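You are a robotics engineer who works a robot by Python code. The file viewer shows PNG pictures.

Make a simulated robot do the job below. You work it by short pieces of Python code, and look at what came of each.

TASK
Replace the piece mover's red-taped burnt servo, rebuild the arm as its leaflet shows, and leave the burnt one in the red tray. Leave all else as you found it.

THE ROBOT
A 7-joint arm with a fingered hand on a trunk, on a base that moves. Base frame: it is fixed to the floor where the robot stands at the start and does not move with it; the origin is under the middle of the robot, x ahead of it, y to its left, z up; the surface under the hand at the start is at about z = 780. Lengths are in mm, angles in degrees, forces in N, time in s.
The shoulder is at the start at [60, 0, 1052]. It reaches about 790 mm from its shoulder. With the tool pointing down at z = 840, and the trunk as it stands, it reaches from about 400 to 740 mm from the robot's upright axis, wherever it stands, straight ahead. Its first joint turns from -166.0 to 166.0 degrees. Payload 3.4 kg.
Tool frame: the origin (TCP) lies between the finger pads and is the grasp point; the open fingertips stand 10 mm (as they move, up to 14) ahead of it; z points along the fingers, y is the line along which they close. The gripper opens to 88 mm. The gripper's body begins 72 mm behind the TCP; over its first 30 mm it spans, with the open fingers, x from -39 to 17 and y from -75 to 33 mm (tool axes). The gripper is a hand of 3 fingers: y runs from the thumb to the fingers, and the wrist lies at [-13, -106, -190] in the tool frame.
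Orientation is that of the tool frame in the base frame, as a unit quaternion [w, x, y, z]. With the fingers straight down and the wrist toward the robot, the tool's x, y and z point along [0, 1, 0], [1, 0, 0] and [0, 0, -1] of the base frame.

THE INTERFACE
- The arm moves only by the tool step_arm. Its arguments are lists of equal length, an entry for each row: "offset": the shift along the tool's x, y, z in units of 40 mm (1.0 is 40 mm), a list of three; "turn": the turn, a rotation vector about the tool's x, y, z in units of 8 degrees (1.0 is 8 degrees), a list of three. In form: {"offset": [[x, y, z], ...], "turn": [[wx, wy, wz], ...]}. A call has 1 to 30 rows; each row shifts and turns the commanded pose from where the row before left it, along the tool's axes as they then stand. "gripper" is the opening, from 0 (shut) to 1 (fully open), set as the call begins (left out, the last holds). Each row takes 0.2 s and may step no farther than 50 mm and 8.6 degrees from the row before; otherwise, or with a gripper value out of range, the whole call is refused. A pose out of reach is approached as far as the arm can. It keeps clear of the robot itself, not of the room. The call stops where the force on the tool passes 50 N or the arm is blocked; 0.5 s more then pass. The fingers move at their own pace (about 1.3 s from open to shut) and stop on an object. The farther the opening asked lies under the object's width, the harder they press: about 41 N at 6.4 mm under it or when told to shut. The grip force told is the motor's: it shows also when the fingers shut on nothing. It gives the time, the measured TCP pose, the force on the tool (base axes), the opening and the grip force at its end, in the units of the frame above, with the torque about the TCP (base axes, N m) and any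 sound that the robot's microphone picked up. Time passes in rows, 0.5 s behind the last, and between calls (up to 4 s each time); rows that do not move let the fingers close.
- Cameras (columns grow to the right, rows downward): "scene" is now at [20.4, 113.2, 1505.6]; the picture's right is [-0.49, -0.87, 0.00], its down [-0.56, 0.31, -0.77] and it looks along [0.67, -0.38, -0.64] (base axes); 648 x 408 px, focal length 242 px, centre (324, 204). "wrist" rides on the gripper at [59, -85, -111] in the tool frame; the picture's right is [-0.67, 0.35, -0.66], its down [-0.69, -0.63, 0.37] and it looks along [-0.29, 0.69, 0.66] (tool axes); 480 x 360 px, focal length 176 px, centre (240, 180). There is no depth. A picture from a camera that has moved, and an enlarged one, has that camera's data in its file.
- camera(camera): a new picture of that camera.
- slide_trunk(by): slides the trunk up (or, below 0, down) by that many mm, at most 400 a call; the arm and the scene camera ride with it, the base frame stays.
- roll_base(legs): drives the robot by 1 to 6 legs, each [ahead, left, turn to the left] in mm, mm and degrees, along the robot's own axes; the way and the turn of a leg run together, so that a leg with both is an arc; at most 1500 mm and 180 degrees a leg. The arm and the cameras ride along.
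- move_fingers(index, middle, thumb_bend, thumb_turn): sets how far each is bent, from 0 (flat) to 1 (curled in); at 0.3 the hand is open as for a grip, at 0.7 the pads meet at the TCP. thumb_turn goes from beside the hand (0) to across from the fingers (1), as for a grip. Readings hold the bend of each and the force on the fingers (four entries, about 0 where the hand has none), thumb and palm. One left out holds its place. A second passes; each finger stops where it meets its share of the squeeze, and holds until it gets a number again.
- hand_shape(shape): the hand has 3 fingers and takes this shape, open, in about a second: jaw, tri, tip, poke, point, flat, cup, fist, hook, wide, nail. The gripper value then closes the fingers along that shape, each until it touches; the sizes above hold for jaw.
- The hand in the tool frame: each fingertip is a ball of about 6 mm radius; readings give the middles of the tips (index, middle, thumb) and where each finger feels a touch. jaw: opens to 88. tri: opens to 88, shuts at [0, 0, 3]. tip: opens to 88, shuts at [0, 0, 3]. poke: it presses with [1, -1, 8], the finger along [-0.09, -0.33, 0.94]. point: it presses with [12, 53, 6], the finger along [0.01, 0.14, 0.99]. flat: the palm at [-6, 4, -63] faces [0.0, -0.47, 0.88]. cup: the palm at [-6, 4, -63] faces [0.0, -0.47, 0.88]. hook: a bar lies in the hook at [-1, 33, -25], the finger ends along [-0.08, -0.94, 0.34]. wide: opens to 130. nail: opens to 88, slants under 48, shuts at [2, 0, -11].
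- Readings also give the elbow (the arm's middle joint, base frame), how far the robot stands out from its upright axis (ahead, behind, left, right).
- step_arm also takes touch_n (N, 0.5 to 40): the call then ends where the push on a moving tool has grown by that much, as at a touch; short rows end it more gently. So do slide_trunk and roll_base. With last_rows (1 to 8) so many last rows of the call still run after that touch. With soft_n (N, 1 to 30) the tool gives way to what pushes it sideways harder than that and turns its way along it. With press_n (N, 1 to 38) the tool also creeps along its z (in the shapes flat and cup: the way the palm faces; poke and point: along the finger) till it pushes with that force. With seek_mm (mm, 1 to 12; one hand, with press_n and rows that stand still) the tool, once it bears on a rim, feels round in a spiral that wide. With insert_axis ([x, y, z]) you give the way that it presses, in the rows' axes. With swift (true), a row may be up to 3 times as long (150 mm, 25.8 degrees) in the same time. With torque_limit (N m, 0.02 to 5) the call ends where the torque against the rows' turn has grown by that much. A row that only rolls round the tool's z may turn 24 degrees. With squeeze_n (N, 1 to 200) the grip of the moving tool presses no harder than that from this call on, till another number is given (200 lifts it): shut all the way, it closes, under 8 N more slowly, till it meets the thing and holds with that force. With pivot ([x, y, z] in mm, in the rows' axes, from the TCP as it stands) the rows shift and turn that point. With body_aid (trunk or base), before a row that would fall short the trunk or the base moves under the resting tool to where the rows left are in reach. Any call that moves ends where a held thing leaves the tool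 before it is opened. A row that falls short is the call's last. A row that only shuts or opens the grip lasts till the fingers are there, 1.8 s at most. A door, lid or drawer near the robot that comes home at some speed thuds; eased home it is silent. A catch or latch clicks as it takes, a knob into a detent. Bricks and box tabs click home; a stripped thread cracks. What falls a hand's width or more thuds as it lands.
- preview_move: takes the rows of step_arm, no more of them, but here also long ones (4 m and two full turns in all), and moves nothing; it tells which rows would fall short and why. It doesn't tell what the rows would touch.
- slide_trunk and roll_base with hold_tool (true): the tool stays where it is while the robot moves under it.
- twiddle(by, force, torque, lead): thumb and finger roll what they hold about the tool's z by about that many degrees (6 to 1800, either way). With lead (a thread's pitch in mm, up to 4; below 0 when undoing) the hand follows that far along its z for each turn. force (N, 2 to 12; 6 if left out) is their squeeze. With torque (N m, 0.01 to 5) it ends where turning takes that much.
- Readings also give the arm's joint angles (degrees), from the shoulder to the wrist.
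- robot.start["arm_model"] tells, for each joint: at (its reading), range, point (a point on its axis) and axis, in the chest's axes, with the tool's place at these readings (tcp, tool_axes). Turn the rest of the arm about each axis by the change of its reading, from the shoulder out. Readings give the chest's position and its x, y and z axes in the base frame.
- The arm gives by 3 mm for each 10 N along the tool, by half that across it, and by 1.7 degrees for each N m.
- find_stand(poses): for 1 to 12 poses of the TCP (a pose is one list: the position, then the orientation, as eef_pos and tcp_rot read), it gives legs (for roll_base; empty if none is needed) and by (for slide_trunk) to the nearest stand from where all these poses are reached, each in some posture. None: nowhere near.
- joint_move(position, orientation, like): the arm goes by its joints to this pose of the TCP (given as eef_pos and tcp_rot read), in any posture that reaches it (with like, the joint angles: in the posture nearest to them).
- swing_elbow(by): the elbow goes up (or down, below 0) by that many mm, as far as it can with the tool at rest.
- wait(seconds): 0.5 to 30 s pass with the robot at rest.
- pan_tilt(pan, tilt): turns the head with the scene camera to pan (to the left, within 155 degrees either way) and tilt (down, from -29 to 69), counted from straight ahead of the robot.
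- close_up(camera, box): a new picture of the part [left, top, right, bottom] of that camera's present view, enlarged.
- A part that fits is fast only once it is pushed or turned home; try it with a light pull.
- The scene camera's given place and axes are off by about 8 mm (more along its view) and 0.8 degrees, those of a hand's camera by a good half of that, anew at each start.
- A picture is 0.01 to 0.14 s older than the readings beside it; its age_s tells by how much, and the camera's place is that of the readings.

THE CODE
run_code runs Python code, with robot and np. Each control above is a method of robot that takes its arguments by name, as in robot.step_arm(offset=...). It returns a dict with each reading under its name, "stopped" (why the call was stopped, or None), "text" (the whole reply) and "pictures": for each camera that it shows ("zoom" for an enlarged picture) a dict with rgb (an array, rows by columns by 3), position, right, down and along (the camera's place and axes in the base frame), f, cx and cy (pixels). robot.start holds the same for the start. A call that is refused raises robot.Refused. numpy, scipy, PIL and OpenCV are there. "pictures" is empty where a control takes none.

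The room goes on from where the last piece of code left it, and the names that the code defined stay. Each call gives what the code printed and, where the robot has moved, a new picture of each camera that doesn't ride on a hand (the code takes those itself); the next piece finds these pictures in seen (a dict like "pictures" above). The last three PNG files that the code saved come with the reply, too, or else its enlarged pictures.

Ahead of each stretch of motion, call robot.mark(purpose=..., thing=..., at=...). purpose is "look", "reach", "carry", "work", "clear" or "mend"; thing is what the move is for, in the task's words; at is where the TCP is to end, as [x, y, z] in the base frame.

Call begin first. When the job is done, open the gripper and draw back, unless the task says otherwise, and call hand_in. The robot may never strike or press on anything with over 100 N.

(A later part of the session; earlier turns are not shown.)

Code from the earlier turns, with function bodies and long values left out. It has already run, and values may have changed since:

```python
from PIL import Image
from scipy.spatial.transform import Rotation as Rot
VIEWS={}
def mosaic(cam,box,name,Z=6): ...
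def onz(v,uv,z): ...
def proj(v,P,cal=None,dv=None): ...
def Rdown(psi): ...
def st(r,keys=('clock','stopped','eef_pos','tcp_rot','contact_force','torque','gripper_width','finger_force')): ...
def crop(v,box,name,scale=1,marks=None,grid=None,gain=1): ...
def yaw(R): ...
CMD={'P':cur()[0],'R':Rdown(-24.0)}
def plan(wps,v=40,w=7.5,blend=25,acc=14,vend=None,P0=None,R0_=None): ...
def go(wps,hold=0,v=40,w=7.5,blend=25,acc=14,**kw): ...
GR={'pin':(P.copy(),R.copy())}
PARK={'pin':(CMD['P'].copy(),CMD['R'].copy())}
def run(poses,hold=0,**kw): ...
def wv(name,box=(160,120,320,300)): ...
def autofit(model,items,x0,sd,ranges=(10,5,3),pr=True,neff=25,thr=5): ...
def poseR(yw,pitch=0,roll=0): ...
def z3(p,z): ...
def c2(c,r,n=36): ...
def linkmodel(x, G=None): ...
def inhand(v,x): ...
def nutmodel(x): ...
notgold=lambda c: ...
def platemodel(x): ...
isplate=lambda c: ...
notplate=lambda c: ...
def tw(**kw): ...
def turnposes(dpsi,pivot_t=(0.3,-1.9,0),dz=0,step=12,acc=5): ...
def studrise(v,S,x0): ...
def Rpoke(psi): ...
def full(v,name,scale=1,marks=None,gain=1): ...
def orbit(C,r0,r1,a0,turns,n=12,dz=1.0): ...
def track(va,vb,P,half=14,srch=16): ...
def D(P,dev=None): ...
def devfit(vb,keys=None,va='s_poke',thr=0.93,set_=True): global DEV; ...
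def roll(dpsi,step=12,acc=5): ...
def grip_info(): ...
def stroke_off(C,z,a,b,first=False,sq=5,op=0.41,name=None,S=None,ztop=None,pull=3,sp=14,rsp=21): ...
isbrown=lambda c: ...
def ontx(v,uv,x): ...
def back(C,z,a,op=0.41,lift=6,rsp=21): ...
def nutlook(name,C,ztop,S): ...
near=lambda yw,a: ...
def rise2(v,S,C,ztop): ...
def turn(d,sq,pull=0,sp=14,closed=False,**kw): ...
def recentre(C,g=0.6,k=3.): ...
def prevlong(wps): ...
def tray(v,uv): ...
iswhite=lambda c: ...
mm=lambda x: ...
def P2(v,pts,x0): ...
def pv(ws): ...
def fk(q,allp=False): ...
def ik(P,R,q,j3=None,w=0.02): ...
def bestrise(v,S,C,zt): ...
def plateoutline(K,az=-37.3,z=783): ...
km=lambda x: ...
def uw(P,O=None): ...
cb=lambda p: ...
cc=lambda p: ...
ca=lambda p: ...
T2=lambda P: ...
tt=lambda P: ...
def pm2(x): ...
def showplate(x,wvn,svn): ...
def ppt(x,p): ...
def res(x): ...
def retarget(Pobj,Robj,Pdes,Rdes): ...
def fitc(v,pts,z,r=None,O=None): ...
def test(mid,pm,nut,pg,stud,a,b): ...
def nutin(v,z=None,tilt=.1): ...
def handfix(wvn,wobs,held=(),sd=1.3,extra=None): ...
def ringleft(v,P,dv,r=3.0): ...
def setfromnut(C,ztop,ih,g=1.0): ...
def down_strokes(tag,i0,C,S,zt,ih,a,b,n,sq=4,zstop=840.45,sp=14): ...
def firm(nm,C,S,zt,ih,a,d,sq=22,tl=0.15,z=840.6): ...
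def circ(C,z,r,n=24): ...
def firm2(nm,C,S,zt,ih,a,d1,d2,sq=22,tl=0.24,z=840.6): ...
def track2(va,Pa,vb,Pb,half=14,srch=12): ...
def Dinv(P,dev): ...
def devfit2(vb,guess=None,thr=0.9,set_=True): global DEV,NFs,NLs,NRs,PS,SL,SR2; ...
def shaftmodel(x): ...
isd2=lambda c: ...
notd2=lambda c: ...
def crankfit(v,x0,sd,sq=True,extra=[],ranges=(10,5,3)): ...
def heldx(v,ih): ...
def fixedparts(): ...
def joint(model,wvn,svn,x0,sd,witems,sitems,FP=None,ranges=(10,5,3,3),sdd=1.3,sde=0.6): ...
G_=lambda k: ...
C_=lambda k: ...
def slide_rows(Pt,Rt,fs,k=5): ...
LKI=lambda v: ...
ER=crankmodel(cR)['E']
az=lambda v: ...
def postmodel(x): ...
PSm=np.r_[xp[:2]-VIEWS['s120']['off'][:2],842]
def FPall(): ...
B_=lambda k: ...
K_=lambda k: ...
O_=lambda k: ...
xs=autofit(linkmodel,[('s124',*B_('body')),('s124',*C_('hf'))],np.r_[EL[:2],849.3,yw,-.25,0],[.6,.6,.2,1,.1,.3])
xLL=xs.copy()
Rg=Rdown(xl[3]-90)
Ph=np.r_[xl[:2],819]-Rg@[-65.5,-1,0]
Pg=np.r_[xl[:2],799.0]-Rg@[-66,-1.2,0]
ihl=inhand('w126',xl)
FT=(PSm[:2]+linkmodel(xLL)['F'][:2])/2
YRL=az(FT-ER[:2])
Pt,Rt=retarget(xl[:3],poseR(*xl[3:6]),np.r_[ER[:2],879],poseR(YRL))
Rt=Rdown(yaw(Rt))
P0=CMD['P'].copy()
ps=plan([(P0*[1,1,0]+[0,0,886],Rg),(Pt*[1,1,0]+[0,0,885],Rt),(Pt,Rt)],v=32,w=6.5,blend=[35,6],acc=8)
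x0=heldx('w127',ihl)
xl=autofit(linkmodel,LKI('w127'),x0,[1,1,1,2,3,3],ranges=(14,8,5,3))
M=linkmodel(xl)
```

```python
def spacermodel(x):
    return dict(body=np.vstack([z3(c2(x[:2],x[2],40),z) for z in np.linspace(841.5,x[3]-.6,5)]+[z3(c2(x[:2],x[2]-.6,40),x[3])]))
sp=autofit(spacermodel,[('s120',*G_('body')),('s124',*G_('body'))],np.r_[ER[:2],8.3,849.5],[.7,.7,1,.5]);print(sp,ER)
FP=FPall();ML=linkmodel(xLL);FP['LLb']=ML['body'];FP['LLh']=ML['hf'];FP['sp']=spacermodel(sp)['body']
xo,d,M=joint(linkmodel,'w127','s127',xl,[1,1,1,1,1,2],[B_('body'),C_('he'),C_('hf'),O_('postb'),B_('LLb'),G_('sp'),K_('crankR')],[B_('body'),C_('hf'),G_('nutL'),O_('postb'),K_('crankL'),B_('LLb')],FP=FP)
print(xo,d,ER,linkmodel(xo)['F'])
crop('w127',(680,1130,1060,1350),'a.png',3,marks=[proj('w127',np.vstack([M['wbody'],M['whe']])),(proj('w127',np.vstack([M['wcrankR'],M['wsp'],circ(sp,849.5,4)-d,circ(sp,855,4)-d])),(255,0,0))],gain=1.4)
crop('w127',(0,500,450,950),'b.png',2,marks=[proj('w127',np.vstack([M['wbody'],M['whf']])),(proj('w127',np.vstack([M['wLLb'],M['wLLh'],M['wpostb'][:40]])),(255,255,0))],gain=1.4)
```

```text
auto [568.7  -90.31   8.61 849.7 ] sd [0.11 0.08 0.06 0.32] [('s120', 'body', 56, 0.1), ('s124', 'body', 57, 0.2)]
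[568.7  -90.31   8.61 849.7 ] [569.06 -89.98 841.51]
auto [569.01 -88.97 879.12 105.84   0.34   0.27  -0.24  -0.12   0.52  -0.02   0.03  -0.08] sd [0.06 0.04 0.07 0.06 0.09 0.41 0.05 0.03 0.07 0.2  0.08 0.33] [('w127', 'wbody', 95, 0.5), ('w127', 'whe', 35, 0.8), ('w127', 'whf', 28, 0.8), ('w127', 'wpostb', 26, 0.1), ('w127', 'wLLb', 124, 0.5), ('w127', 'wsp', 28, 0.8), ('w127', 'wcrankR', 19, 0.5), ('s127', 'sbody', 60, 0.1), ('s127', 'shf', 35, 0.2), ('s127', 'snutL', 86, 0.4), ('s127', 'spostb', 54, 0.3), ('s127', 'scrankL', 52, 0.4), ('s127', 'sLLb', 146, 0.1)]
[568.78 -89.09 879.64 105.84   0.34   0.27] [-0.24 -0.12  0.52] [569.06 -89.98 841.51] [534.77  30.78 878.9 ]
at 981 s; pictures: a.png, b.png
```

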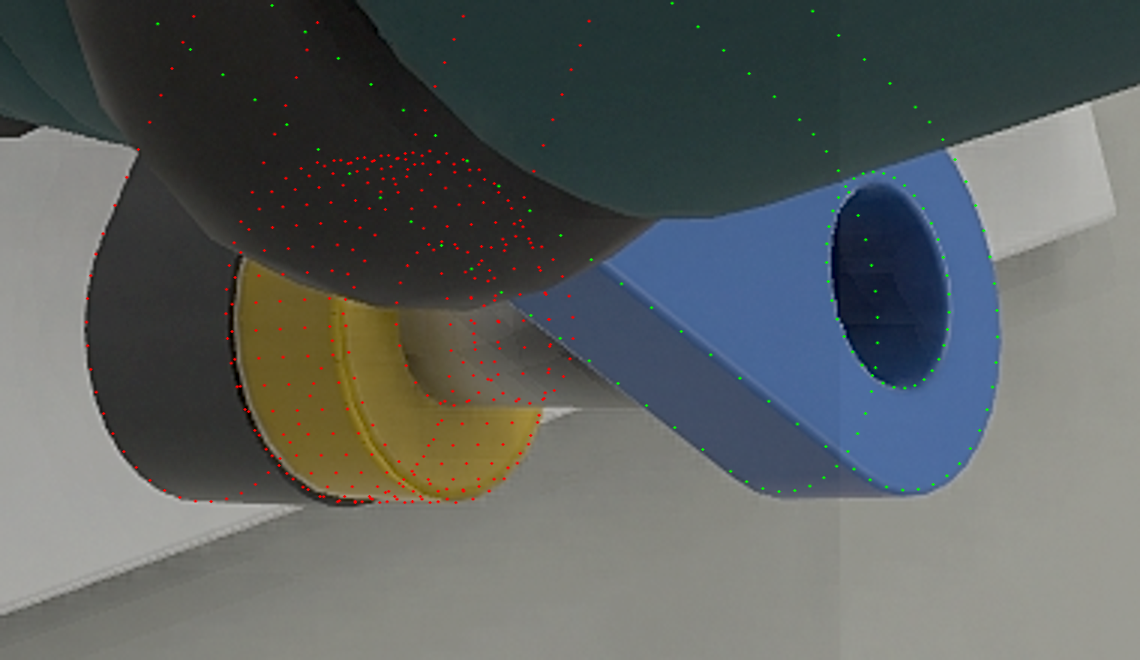

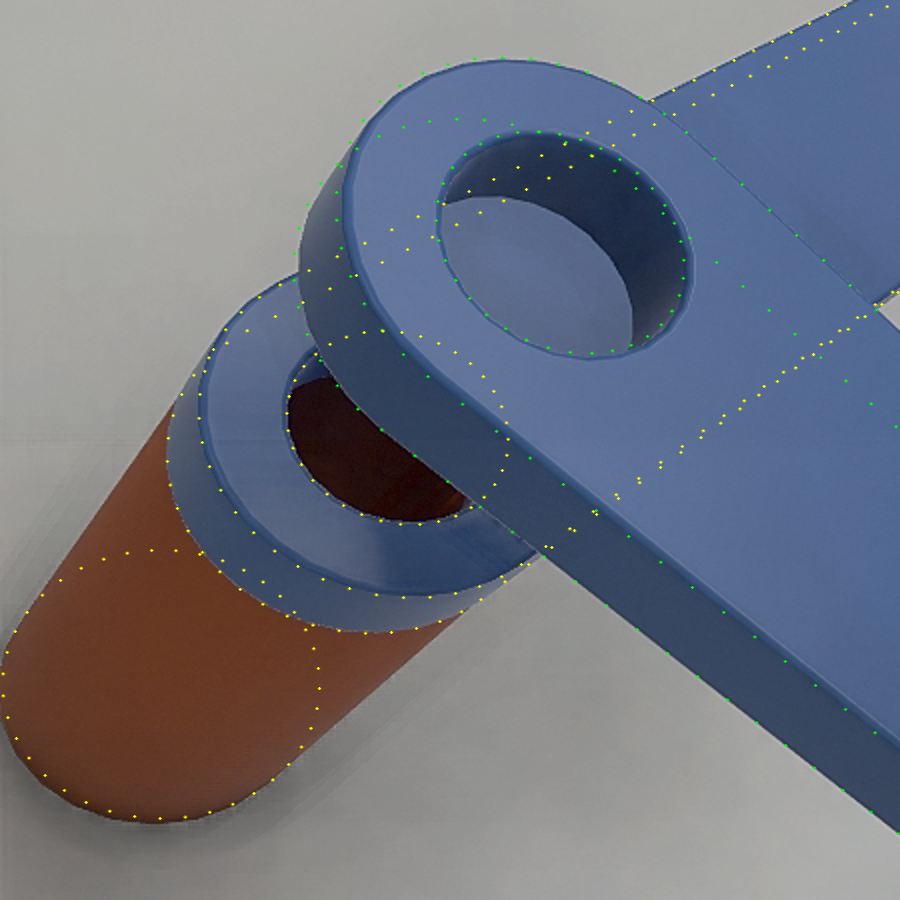

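```python
CMD['P']=CMD['P']+d;CMD['var']=0.15**2
ihl=inhand('w127',np.r_[xo[:3]-d,xo[3:]])
ERp=np.array([568.85,-90.1]);YRL=az(FT-ERp);uR=(FT-ERp)/np.linalg.norm(FT-ERp)
Pt,Rt=retarget(xo[:3],poseR(*xo[3:6]),np.r_[ERp,858.6],poseR(YRL,0,0.1));print(Pt,yaw(Rt))
ps=slide_rows(Pt,Rt,(.08,.17,.26,.35,.44,.54,.66,.78,.9,1),k=5)
ps=ps[:-2]+[(ps[-2][0]+np.r_[uR*.4,0],Rt),(Pt+np.r_[uR*.8,0],Rt)]
r=run(ps,hold=1,touch_n=2);grip_info()
wv('w128',box=(120,60,360,300));x0=heldx('w128',ihl)
mosaic('scene',[160,220,376,356],'s128')
xo,d,M=joint(linkmodel,'w128','s128',x0,[1,1,1,1,1,2],[B_('body'),C_('hf'),O_('postb'),B_('LLb'),G_('sp'),K_('crankR')],[B_('body'),C_('hf'),G_('nutL'),O_('postb'),K_('crankL'),B_('LLb')],FP=FP)
print(xo,d,linkmodel(xo)['F'],FT)
A=crop('w128',(30,450,430,850),None,1.5,gain=1.4);B=crop('w128',(700,1050,1100,1440),None,1.5,gain=1.4)
Image.fromarray(np.hstack([A[:585],B[:585]])).save('a.png')
crop('s128',(500,490,680,670),'b.png',5,gain=1.4)
```

```text
[552.74 -25.77 857.68] 13.919056566671848
t 984.0 stop: None | P [552.2 -23.5 856.9] est [552.5  -24.88 857.61] yaw 14.06 tilt [0.1 0.5] err [-0.33  1.5  -0.78] F [0.2 0.1 0.3] T [-0.01, 0.01, 0.01] w 15.2 ff 9.8
  >> ['touch: [[5.0, 9.6, 3.1], [-9.4, 9.1, 3.0], [0.5, -11.5, 2.5]]']
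   tips [5.3, 13.2, 3.6] [-0.6, -15.2, 2.7] touch [[5.0, 9.6, 3.1], [-9.4, 9.1, 3.0], [0.5, -11.5, 2.5]] ff 6.4 0.1 J [-40.5, 16.9, -40.6, 136.3, 95.6, 30.8, -120.5] 
auto [568.44 -89.53 858.17 104.92  -0.33  -0.07   0.3    0.15  -0.48  -0.2    0.08   0.01] sd [0.08 0.04 0.11 0.08 0.1  0.4  0.09 0.04 0.13 0.2  0.08 0.33] [('w128', 'wbody', 78, 0.2), ('w128', 'whf', 36, 0.5), ('w128', 'wpostb', 27, 0.3), ('w128', 'wLLb', 135, 0.8), ('w128', 'wsp', 5, 0.9), ('w128', 'wcrankR', 11, 1.5), ('s128', 'sbody', 52, 0.1), ('s128', 'shf', 36, 0.1), ('s128', 'snutL', 86, 0.4), ('s128', 'spostb', 54, 0.3), ('s128', 'scrankL', 51, 0.2), ('s128', 'sLLb', 144, 0.1)]
[568.74 -89.38 857.69 104.92  -0.33  -0.07] [ 0.3   0.15 -0.48] [536.66  31.02 858.4 ] [536.15  31.14]
at 984 s; pictures: scene, a.png, b.png
```

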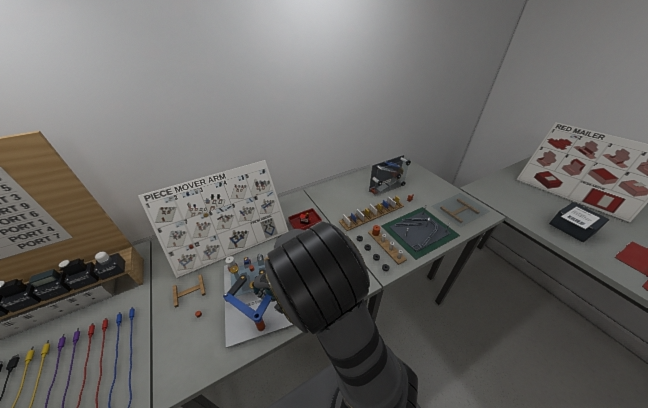

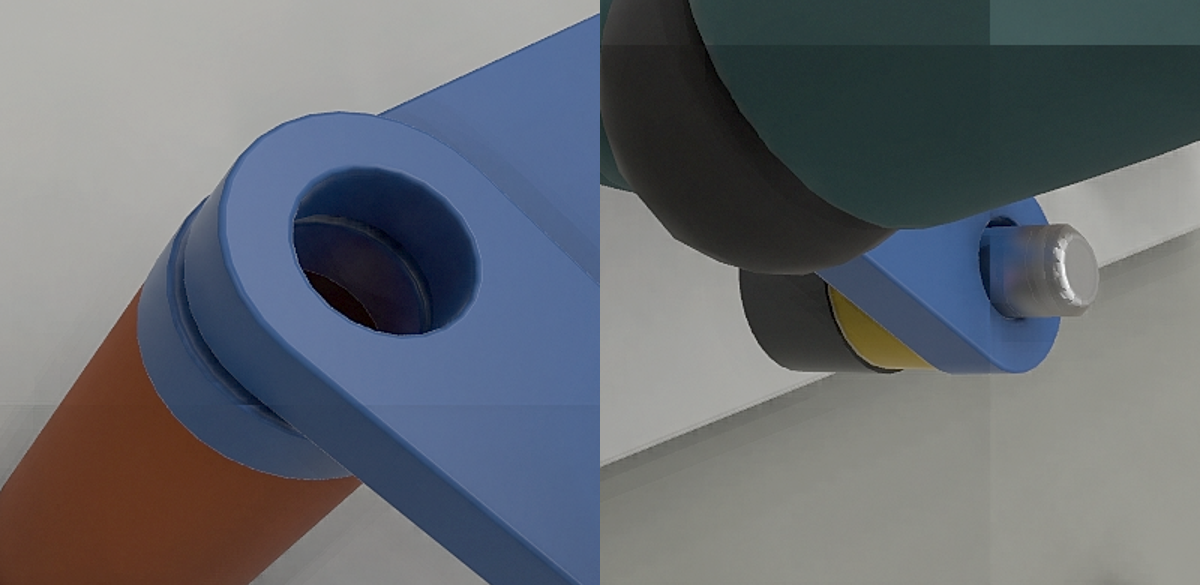

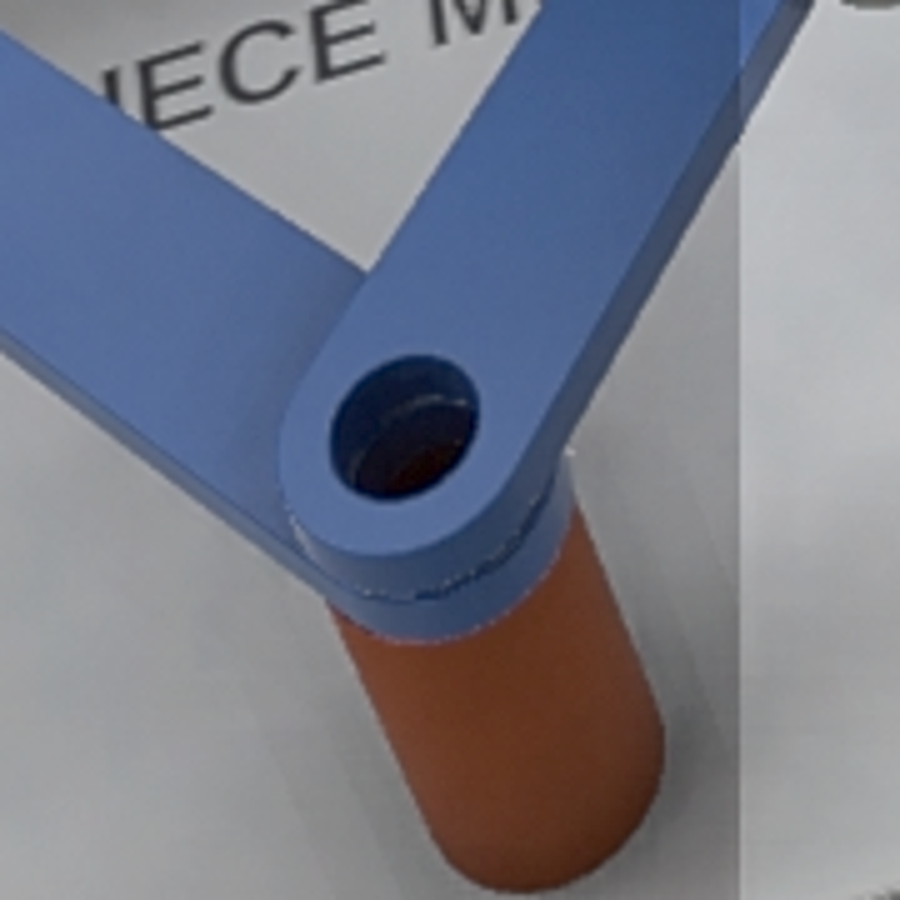

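```python
print(GR['capL'],GR['capR'])
P0,R0=CMD['P'].copy(),CMD['R']
r=run([(P0+[-.15,0,-.6],R0)],hold=0,touch_n=2)
robot.mark(purpose='clear',thing='upper (right) link',at=(P0+[0,0,30]).tolist())
r=run([],hold=2,gripper=0.38);grip_info()
def capmodel(x):
    # top centre, tilt x, tilt y
    Rm=Rot.from_rotvec(np.radians([x[3],x[4],0])).as_matrix();f=lambda p:x[:3]+p@Rm.T
    return dict(body=f(np.vstack([z3(c2([0,0],7.9,48),z) for z in np.linspace(-11.3,-.6,6)]+[z3(c2([0,0],7.4,48),0),z3(c2([0,0],7.5,48),-11.8)])),T=x[:3],B=f(np.array([0,0,-11.8])))
q=onz('s120',np.array([232,559.]),791.8);print(q)
kL=autofit(capmodel,[('s120',*O_('body'))],np.r_[q,0,0],[3,3,.1,.1,.1],ranges=(12,6,3))
kR=autofit(capmodel,[('s120',*O_('body'))],[521,-230.9,791.8,0,0],[3,3,.1,.1,.1],ranges=(12,6,3))
Rg=Rdown(0);Ph=np.r_[kL[:2],826]-Rg@[0,-1,0];P0=CMD['P'].copy()
ps=plan([(P0+[0,0,32],R0),(Ph*[1,1,0]+[0,0,886],Rg),(Ph,Rg)],v=38,w=7.5,blend=[12,30],acc=10)
print(len(ps),pv(ps));assert 'every' in pv(ps)
robot.mark(purpose='reach',thing='left cap',at=(Ph-[0,0,35]).tolist())
r=run(ps);r=st(robot.hand_shape(shape='tip'))
r=go([(Ph-[0,0,16],Rg)],v=5,acc=3,gripper=0.32,hold=1);grip_info()
wv('w129');k=autofit(capmodel,[('w129',*O_('body'))],kL,[3,3,.1,.1,.1],ranges=(16,10,5,3))
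full('w129','a.png',1,marks=[proj('w129',capmodel(k)['body'][-96:])],gain=1.3)
mosaic('scene',[160,220,376,356],'s129');full('s129','b.png')
```

```text
(array([677.26,  35.84, 860.39]), array([[-0.14,  0.99,  0.  ],
       [ 0.99,  0.14,  0.  ],
       [ 0.  ,  0.  , -1.  ]])) (array([582.41, -90.9 , 868.23]), array([[-0.,  1.,  0.],
       [ 1.,  0.,  0.],
       [ 0.,  0., -1.]]))
t 984.5 stop: None | P [552.2 -23.6 856.8] est [552.37 -24.82 857.  ] yaw 14.06 tilt [0.1 0.5] err [-0.19  1.32 -0.22] F [ 0.4 -0.9  0.3] T [0.0, 0.0, 0.03] w 15.2 ff 10.0
  >> ['touch: [[4.9, 8.9, 3.4], [-8.5, 9.7, 2.8], [0.5, -11.0, 3.7]]']
t 986.1 stop: None | P [552.6 -23.7 856.7] est [552.39 -24.73 856.98] yaw 14.06 tilt [0.1 0.5] err [ 0.23  1.12 -0.3 ] F [-0.07  0.2   0.13] T [0.01, 0.02, -0.02] w 31.2 ff 0.1
   tips [4.2, 22.6, 4.3] [0.8, -22.8, 3.1] touch None ff 0.0 0.0 J [-40.5, 17.1, -40.5, 136.2, 95.6, 30.9, -120.5] 
[719.82 115.47 791.8 ]
auto [721.25 116.7  791.81  -0.     0.  ] sd [0.16 0.08 0.1  0.1  0.1 ] [('s120', 'body', 105, 0.4)]
auto [ 519.83 -230.88  791.8     0.      0.  ] sd [0.13 0.15 0.1  0.1  0.1 ] [('s120', 'body', 114, 0.3)]
12 every row is in reach
t 989.0 stop: None | P [722.2 115.9 825.5] est [722.21 116.14 825.65] yaw -0.16 tilt [-0.24  0.08] err [-0.05 -0.8  -0.5 ] F [0.1 0.8 0.3] T [-0.02, 0.0, 0.01] w 31.9 ff 0.1
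{'clock': 989.9, 'stopped': None, 'eef_pos': [722.0, 115.9, 825.6], 'tcp_rot': [-0.002, 0.708, 0.706, -0.001], 'contact_force': [0.1, -0.5, -0.2], 'torque': [0.02, -0.04, 0.01], 'gripper_width': 83.2, 'finger_force': 0.1}
t 991.8 stop: None | P [723.8 117.7 810. ] est [722.89 117.12 810.  ] yaw -0.16 tilt [-0.24  0.08] err [1.55 1.   0.  ] F [ 0.3 -0.1  0. ] T [0.01, -0.02, -0.01] w 28.7 ff 0.0
   tips [-0.1, 19.6, 2.9] [-0.3, -20.2, 2.1] touch None ff 0.0 0.0 J [-55.6, 47.5, -29.6, 97.4, 77.9, 11.2, -56.3] 
auto [721.93 116.46 791.81   0.01   0.  ] sd [0.09 0.07 0.1  0.1  0.1 ] [('w129', 'body', 46, 0.2)]
at 992 s; pictures: scene, a.png, b.png
```

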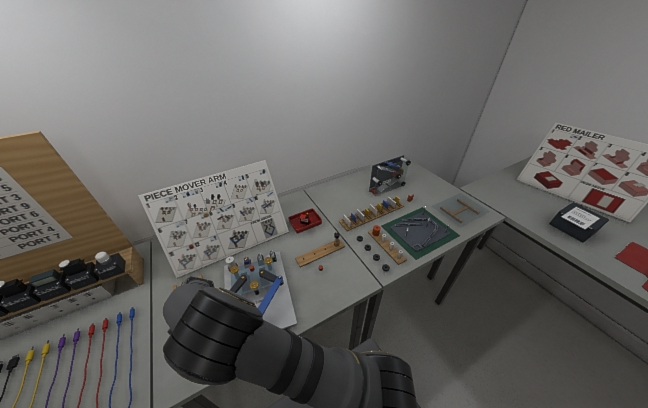

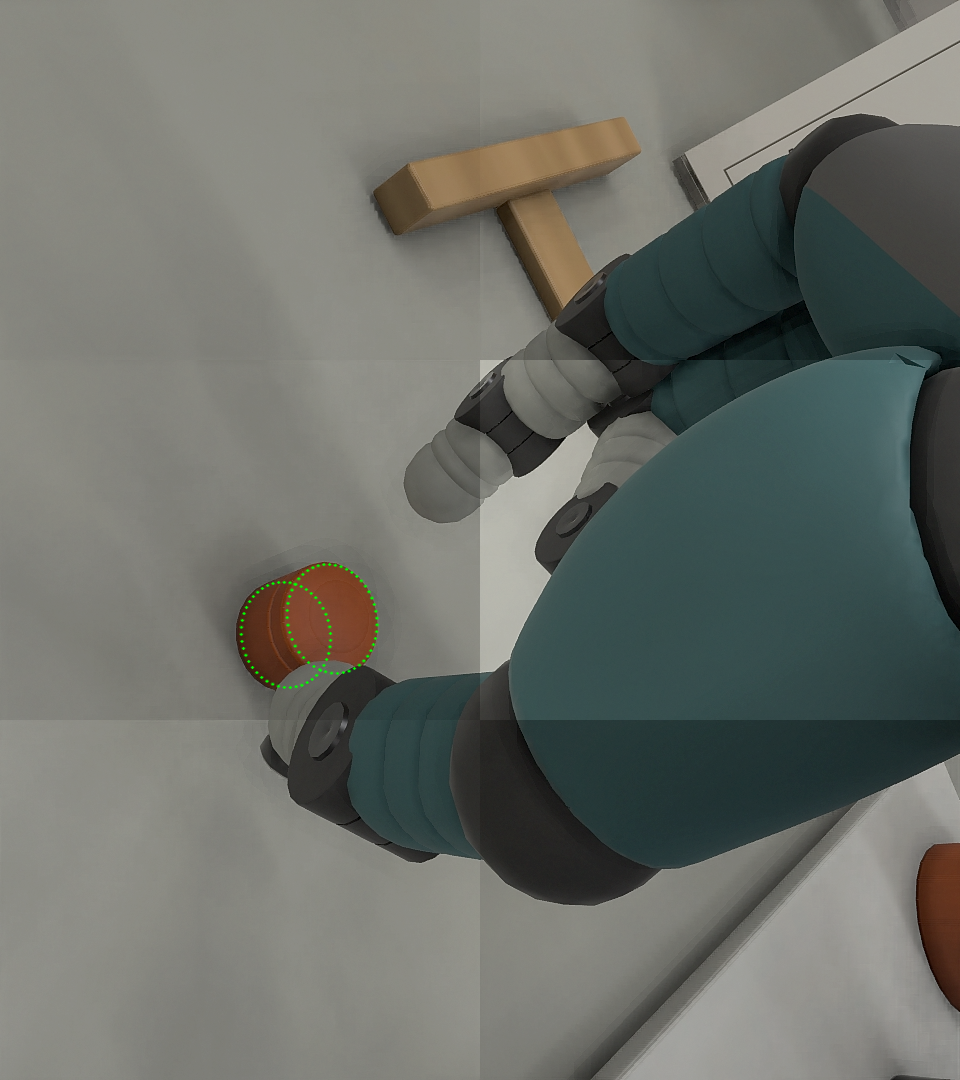

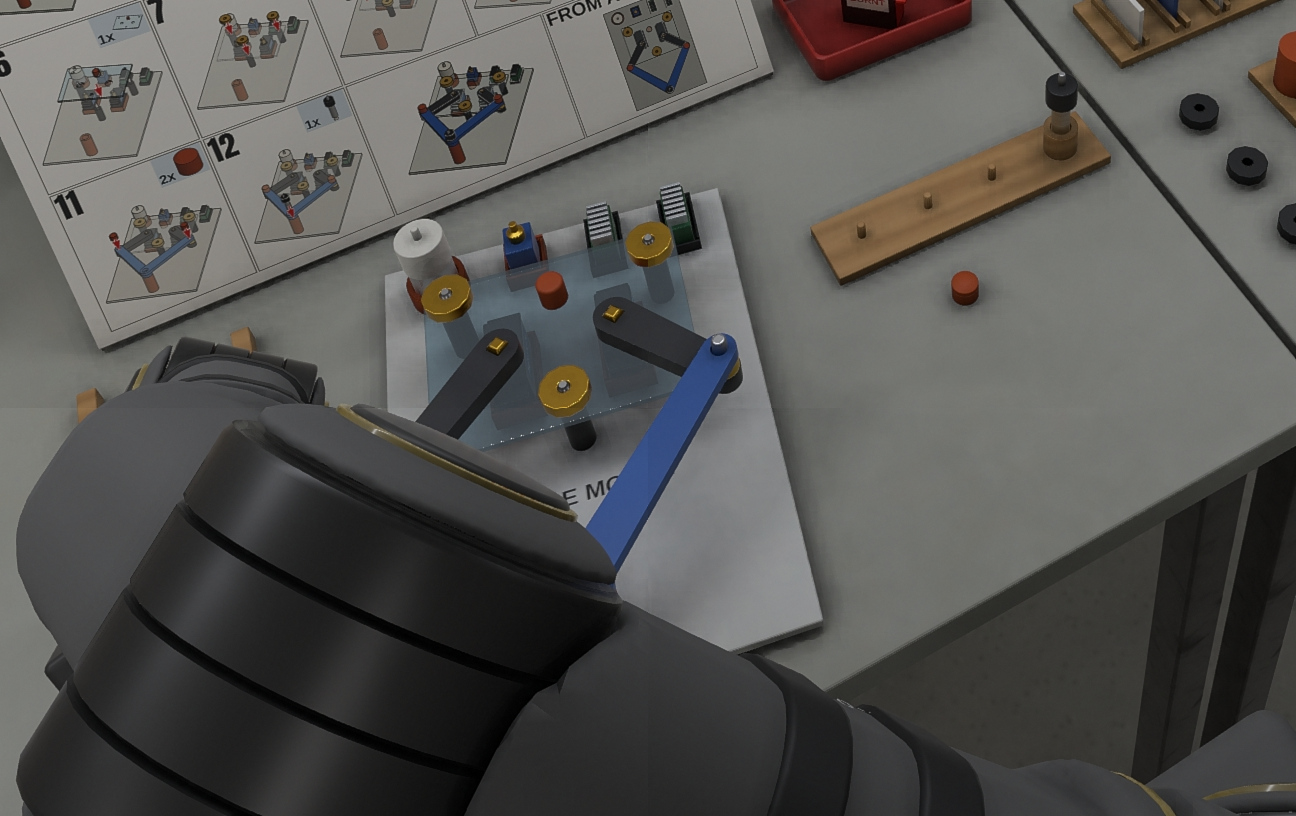

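```python
Pg=np.r_[k[:2],790.9]-Rg@[0,-0.8,0]
r=go([(Pg,Rg)],v=9,acc=5,touch_n=3)
r=run([],hold=3,gripper=0,squeeze_n=4.5);grip_info()
wv('w130');k=autofit(capmodel,[('w130',*O_('body'))],k,[2,2,.3,1,1],ranges=(12,8,5,3));V=VIEWS['w130'];ihk=(k[:3]-V['tcp'])@V['R'];print(ihk)
q=proj('w130',k[:3]);crop('w130',(q[0]-160,q[1]-160,q[0]+160,q[1]+160),'a.png',3,marks=[proj('w130',capmodel(k)['body'][-96:])],gain=1.3)
```

```text
t 993.2 stop: None | P [721.5 116.6 790.7] est [722.43 116.5  790.85] yaw -0.00 tilt [0.16 0.16] err [-1.23  0.14 -0.2 ] F [ 0.1 -0.5  0.3] T [-0.01, -0.01, 0.01] w 31.2 ff 0.1
t 995.5 stop: None | P [721.5 116.7 790.8] est [722.25 116.54 790.84] yaw -0.00 tilt [0.16 0.16] err [-0.93  0.2  -0.05] F [ 0.   -0.07 -0.05] T [-0.01, 0.02, -0.02] w 13.1 ff 2.9
  >> ['touch: [[-0.3, 7.2, 2.5], -, [-2.1, -6.4, 2.5]]']
   tips [-0.1, 11.6, 2.9] [0.1, -12.0, 1.8] touch [[-0.3, 7.2, 2.5], None, [-2.1, -6.4, 2.5]] ff 2.6 0.0 J [-50.0, 48.1, -22.3, 97.3, 89.2, 6.9, -70.7] 
auto [723.28 114.75 791.91   0.07  -0.12] sd [0.26 0.18 0.29 0.76 0.87] [('w130', 'body', 48, 0.3)]
[-1.95  0.7  -0.98]
at 995 s; pictures: scene, a.png
```

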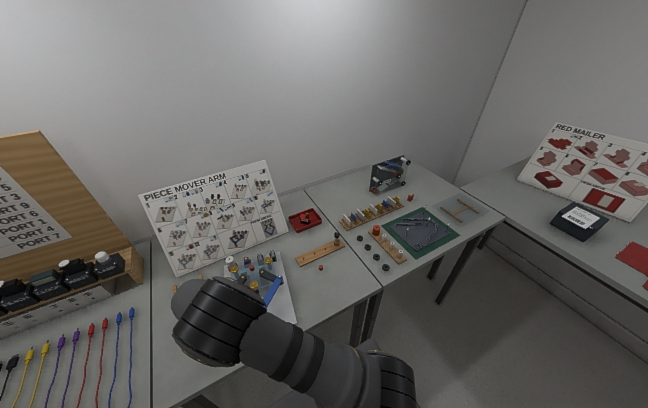

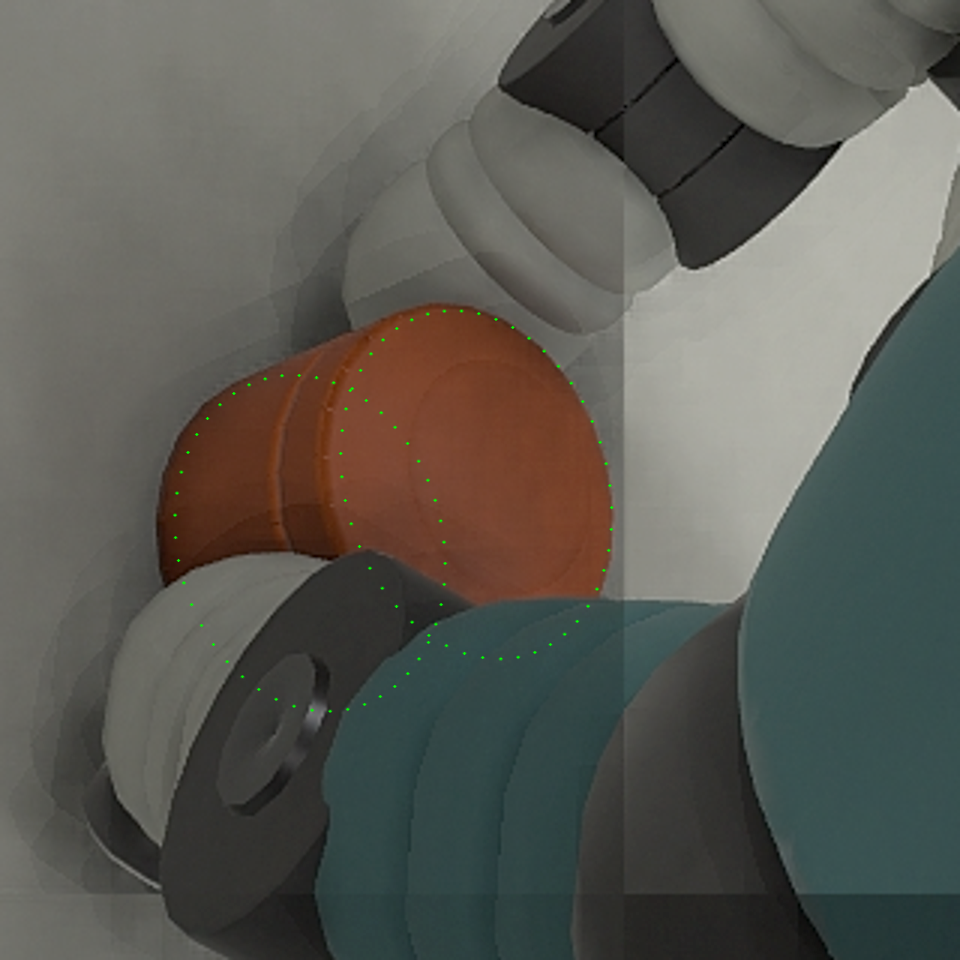

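```python
ELp=np.array([660.6,40.85])
Rt=Rdown(0);Ph=np.r_[ELp,877]-Rt@ihk;P0=CMD['P'].copy()
ps=plan([(P0*[1,1,0]+[0,0,880],Rg),(Ph*[1,1,0]+[0,0,881],Rt),(Ph,Rt)],v=26,w=6.5,blend=[30,5],acc=7)
print(len(ps),pv(ps));assert 'every' in pv(ps)
robot.mark(purpose='carry',thing='left cap',at=(Ph-[0,0,14]).tolist())
r=run(ps,hold=1);grip_info()
wv('w131');V=VIEWS['w131'];k=autofit(capmodel,[('w131',*O_('body'))],np.r_[V['tcp']+V['R']@ihk,0,0],[1.5,1.5,1,4,4],ranges=(12,8,5,3));ihk=(k[:3]-V['tcp'])@V['R'];print(ihk)
mosaic('scene',[160,220,376,356],'s131')
full('w131','a.png',1,marks=[proj('w131',capmodel(k)['body'][-96:]),(proj('w131',np.vstack([circ(ELp,849.3,4),circ(ELp,857,2.7)])),(255,255,0))],gain=1.3)
crop('s131',(250,250,650,650),'b.png',2.4,marks=[proj('s131',capmodel(k)['body'][-96:]),(proj('s131',np.vstack([circ(ELp,849.3,4),circ(ELp,857,2.7)])),(255,255,0))],gain=1.4)
```

```text
11 every row is in reach
t 998.1 stop: None | P [660.2  43.6 876.4] est [660.04  43.18 876.2 ] yaw -0.00 tilt [-0.16 -0.16] err [0.3  0.8  0.38] F [-0.3  0.1 -0.9] T [0.0, 0.01, -0.05] w 13.8 ff 2.8
  >> ['touch: [[-1.8, 7.7, 1.7], -, [-1.1, -6.9, 2.6]]']
   tips [-0.1, 11.6, 2.9] [0.1, -12.0, 1.8] touch [[-1.8, 7.7, 1.7], None, [-1.1, -6.9, 2.6]] ff 2.2 0.1 J [-53.3, 26.4, -35.3, 116.8, 77.6, 13.9, -70.7] 
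auto [660.89  40.62 877.76   0.44   0.97] sd [0.57 0.39 0.65 1.66 2.25] [('w131', 'body', 44, 0.2)]
[-1.98  0.52 -1.44]
at 998 s; pictures: scene, a.png, b.png
```

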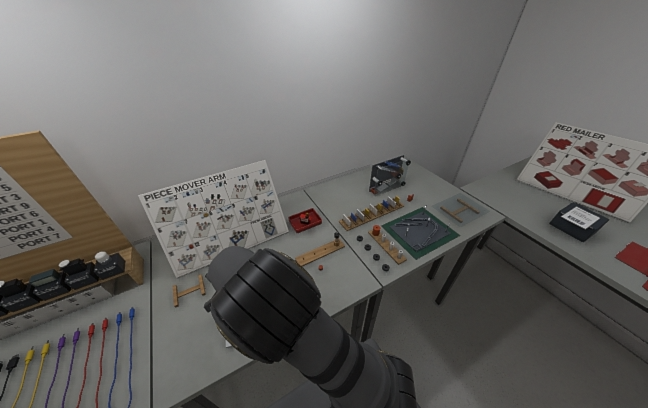

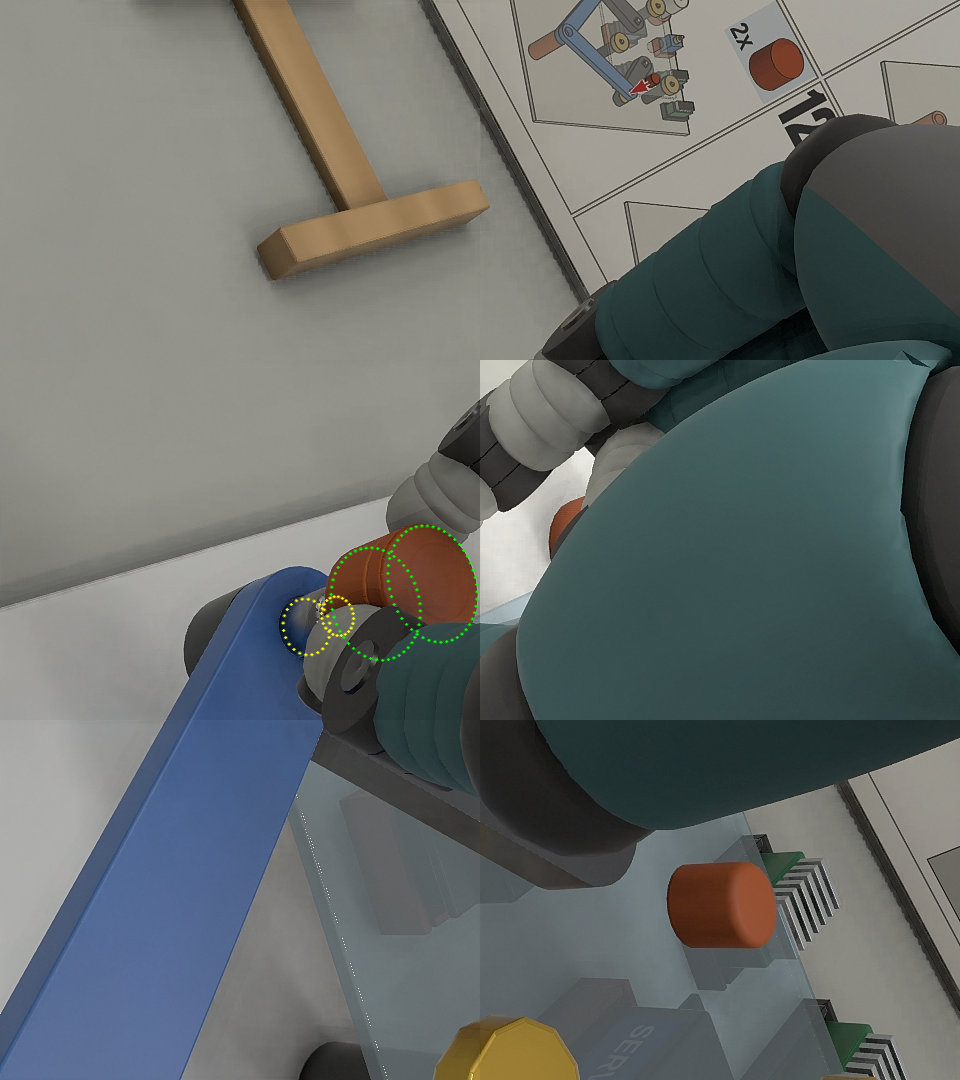

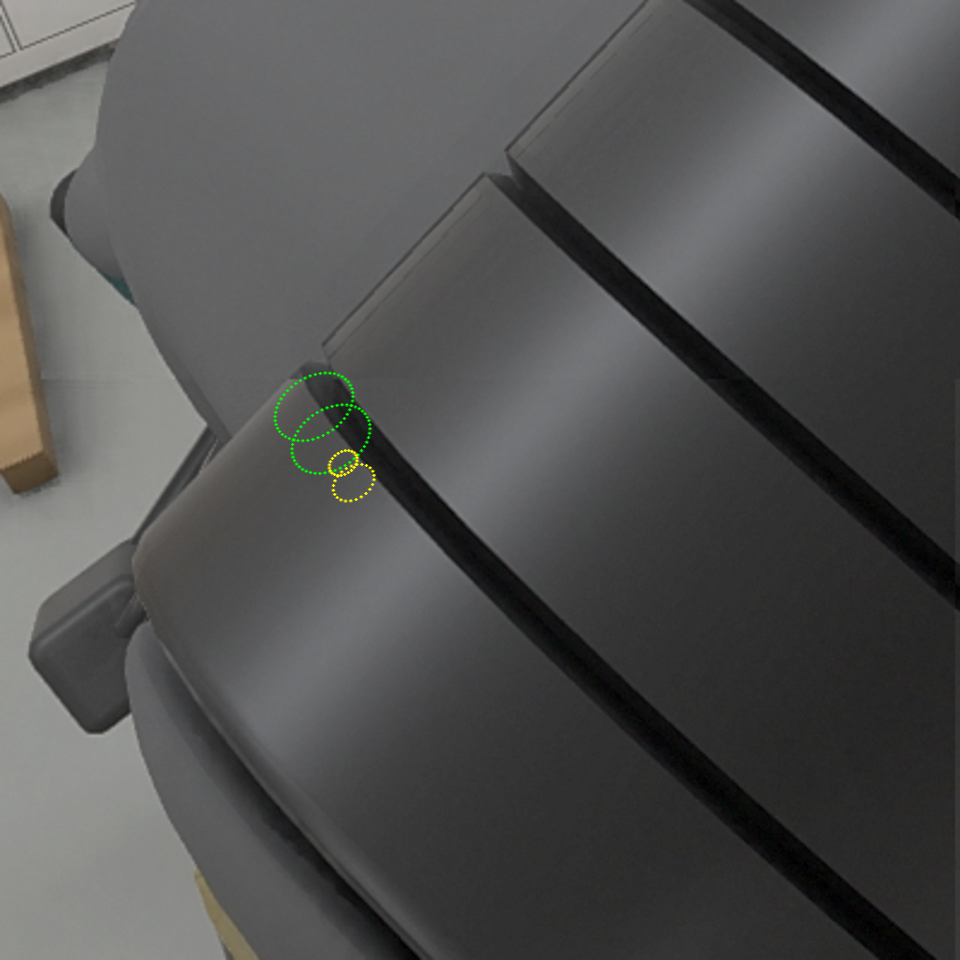

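```python
wv('w131b',box=(80,120,320,360));V=VIEWS['w131b']
def wfix(v,items,FP,ranges=(10,5,3,3),sd=1.3):
    m=lambda x:{k:P-x for k,P in FP.items()}
    return autofit(m,[(v,*it) for it in items],np.zeros(3),[sd]*3,ranges=ranges)
FP=FPall();ML=linkmodel(xLL);FP['LLb']=ML['body'];FP['LLe']=ML['he']
d=wfix('w131b',[B_('LLb'),G_('nutF'),C_('studF'),K_('crankL')],FP)
k=autofit(capmodel,[('w131b',*O_('body'))],np.r_[V['tcp']+V['R']@[-1.85,.55,-1.1],0,0],[.5,.4,.4,2,2],ranges=(8,5,3));print(k[:3]+d,capmodel(k)['B']+d,d)
full('w131b','a.png',.8,marks=[(proj('w131b',np.vstack([FP['LLb'],FP['crankL'],FP['nutF'],FP['studF']])-d),(255,255,0))],gain=1.3)
q=proj('w131b',np.r_[ELp,853]-d);crop('w131b',(q[0]-80,q[1]-80,q[0]+100,q[1]+80),'b.png',6,marks=[(proj('w131b',np.vstack([circ(ELp,849.3,4),circ(ELp,855.6,4),circ(ELp,857,2.7)])-d),(255,255,0)),proj('w131b',FP['LLe']-d)],gain=1.6)
```

```text
auto [-0.1  -0.23 -0.78] sd [0.04 0.05 0.08] [('w131b', 'LLb', 90, 0.3), ('w131b', 'nutF', 69, 0.4), ('w131b', 'studF', 24, 0.2), ('w131b', 'crankL', 29, 0.7)]
auto [660.95  40.6  877.58  -0.11   0.22] sd [0.26 0.18 0.3  1.09 1.42] [('w131b', 'body', 45, 0.2)]
[660.85  40.37 876.8 ] [660.8   40.35 865.  ] [-0.1  -0.23 -0.78]
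at 998 s; pictures: a.png, b.png
```

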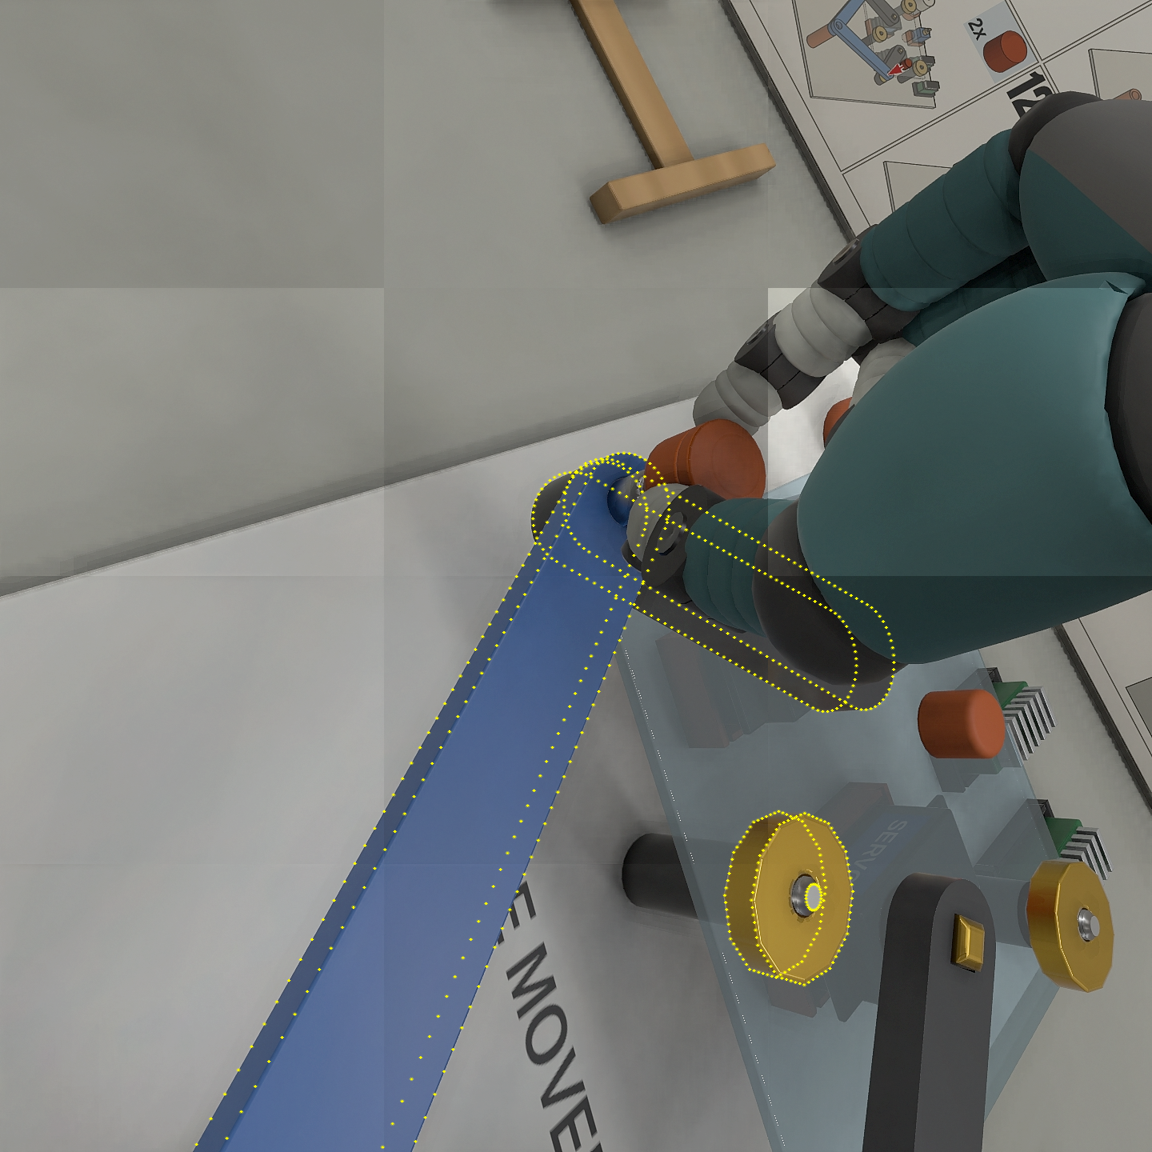

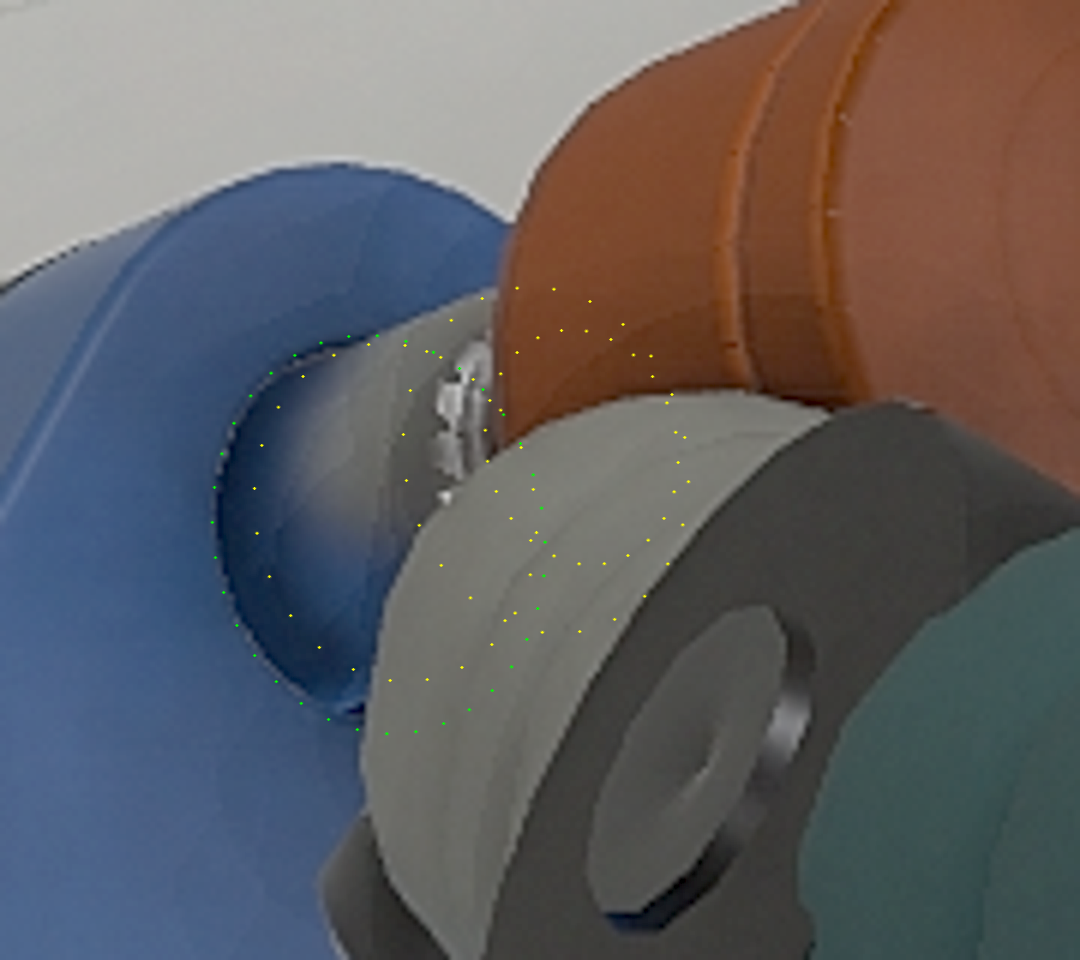

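```python
CMD['P']=CMD['P']+d;CMD['var']=0.15**2;V=VIEWS['w131b'];ihk=(k[:3]-V['tcp'])@V['R']
Pt=CMD['P']+np.r_[ELp+[0,.05]-(k[:2]+d[:2]),861.6-(k[2]+d[2])]
r=run(slide_rows(Pt,CMD['R'],(.14,.3,.45,.57,.68,.79,.9,1),k=4),hold=1,touch_n=2);grip_info()
wv('w132',box=(80,120,320,360));V=VIEWS['w132']
d=wfix('w132',[B_('LLb'),G_('nutF'),C_('studF'),K_('crankL')],FP)
k=autofit(capmodel,[('w132',*O_('body'))],np.r_[V['tcp']+V['R']@ihk,0,0],[.7,.7,1,3,3],ranges=(8,5,3));print(k[:3]+d,capmodel(k)['B']+d,d,(k[:3]-V['tcp'])@V['R'])
q=proj('w132',np.r_[ELp,855]-d);crop('w132',(q[0]-160,q[1]-140,q[0]+160,q[1]+140),'b.png',3.5,gain=1.4,marks=[proj('w132',capmodel(np.r_[np.r_[ELp,861.6]-d,0,0])['body'][-96:])])
```

```text
t 1000.2 stop: None | P [659.5  44.3 861.2] est [659.98  43.   860.4 ] yaw -0.00 tilt [-0.24 -0.08] err [-0.52  1.41  0.87] F [ 0.  -0.7  0. ] T [-0.01, 0.02, -0.02] w 13.8 ff 2.7
  >> ['touch: [[-1.6, 8.2, 2.1], -, [-0.8, -7.2, 1.8]]']
   tips [-0.1, 11.6, 2.9] [0.1, -12.0, 1.8] touch [[-1.6, 8.2, 2.1], None, [-0.8, -7.2, 1.8]] ff 2.3 0.1 J [-49.3, 27.7, -30.6, 117.2, 87.2, 12.2, -80.6] 
auto [-0.62  0.25 -0.1 ] sd [0.04 0.05 0.07] [('w132', 'LLb', 79, 0.1), ('w132', 'nutF', 66, 0.5), ('w132', 'studF', 24, 0.2), ('w132', 'crankL', 23, 0.4)]
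auto [660.48  40.99 862.21  -0.96   1.23] sd [0.44 0.31 0.53 1.33 1.85] [('w132', 'body', 39, 0.3)]
[659.86  41.24 862.11] [659.6   41.04 850.31] [-0.62  0.25 -0.1 ] [-1.97  0.51 -1.83]
at 1000 s; pictures: scene, b.png
```

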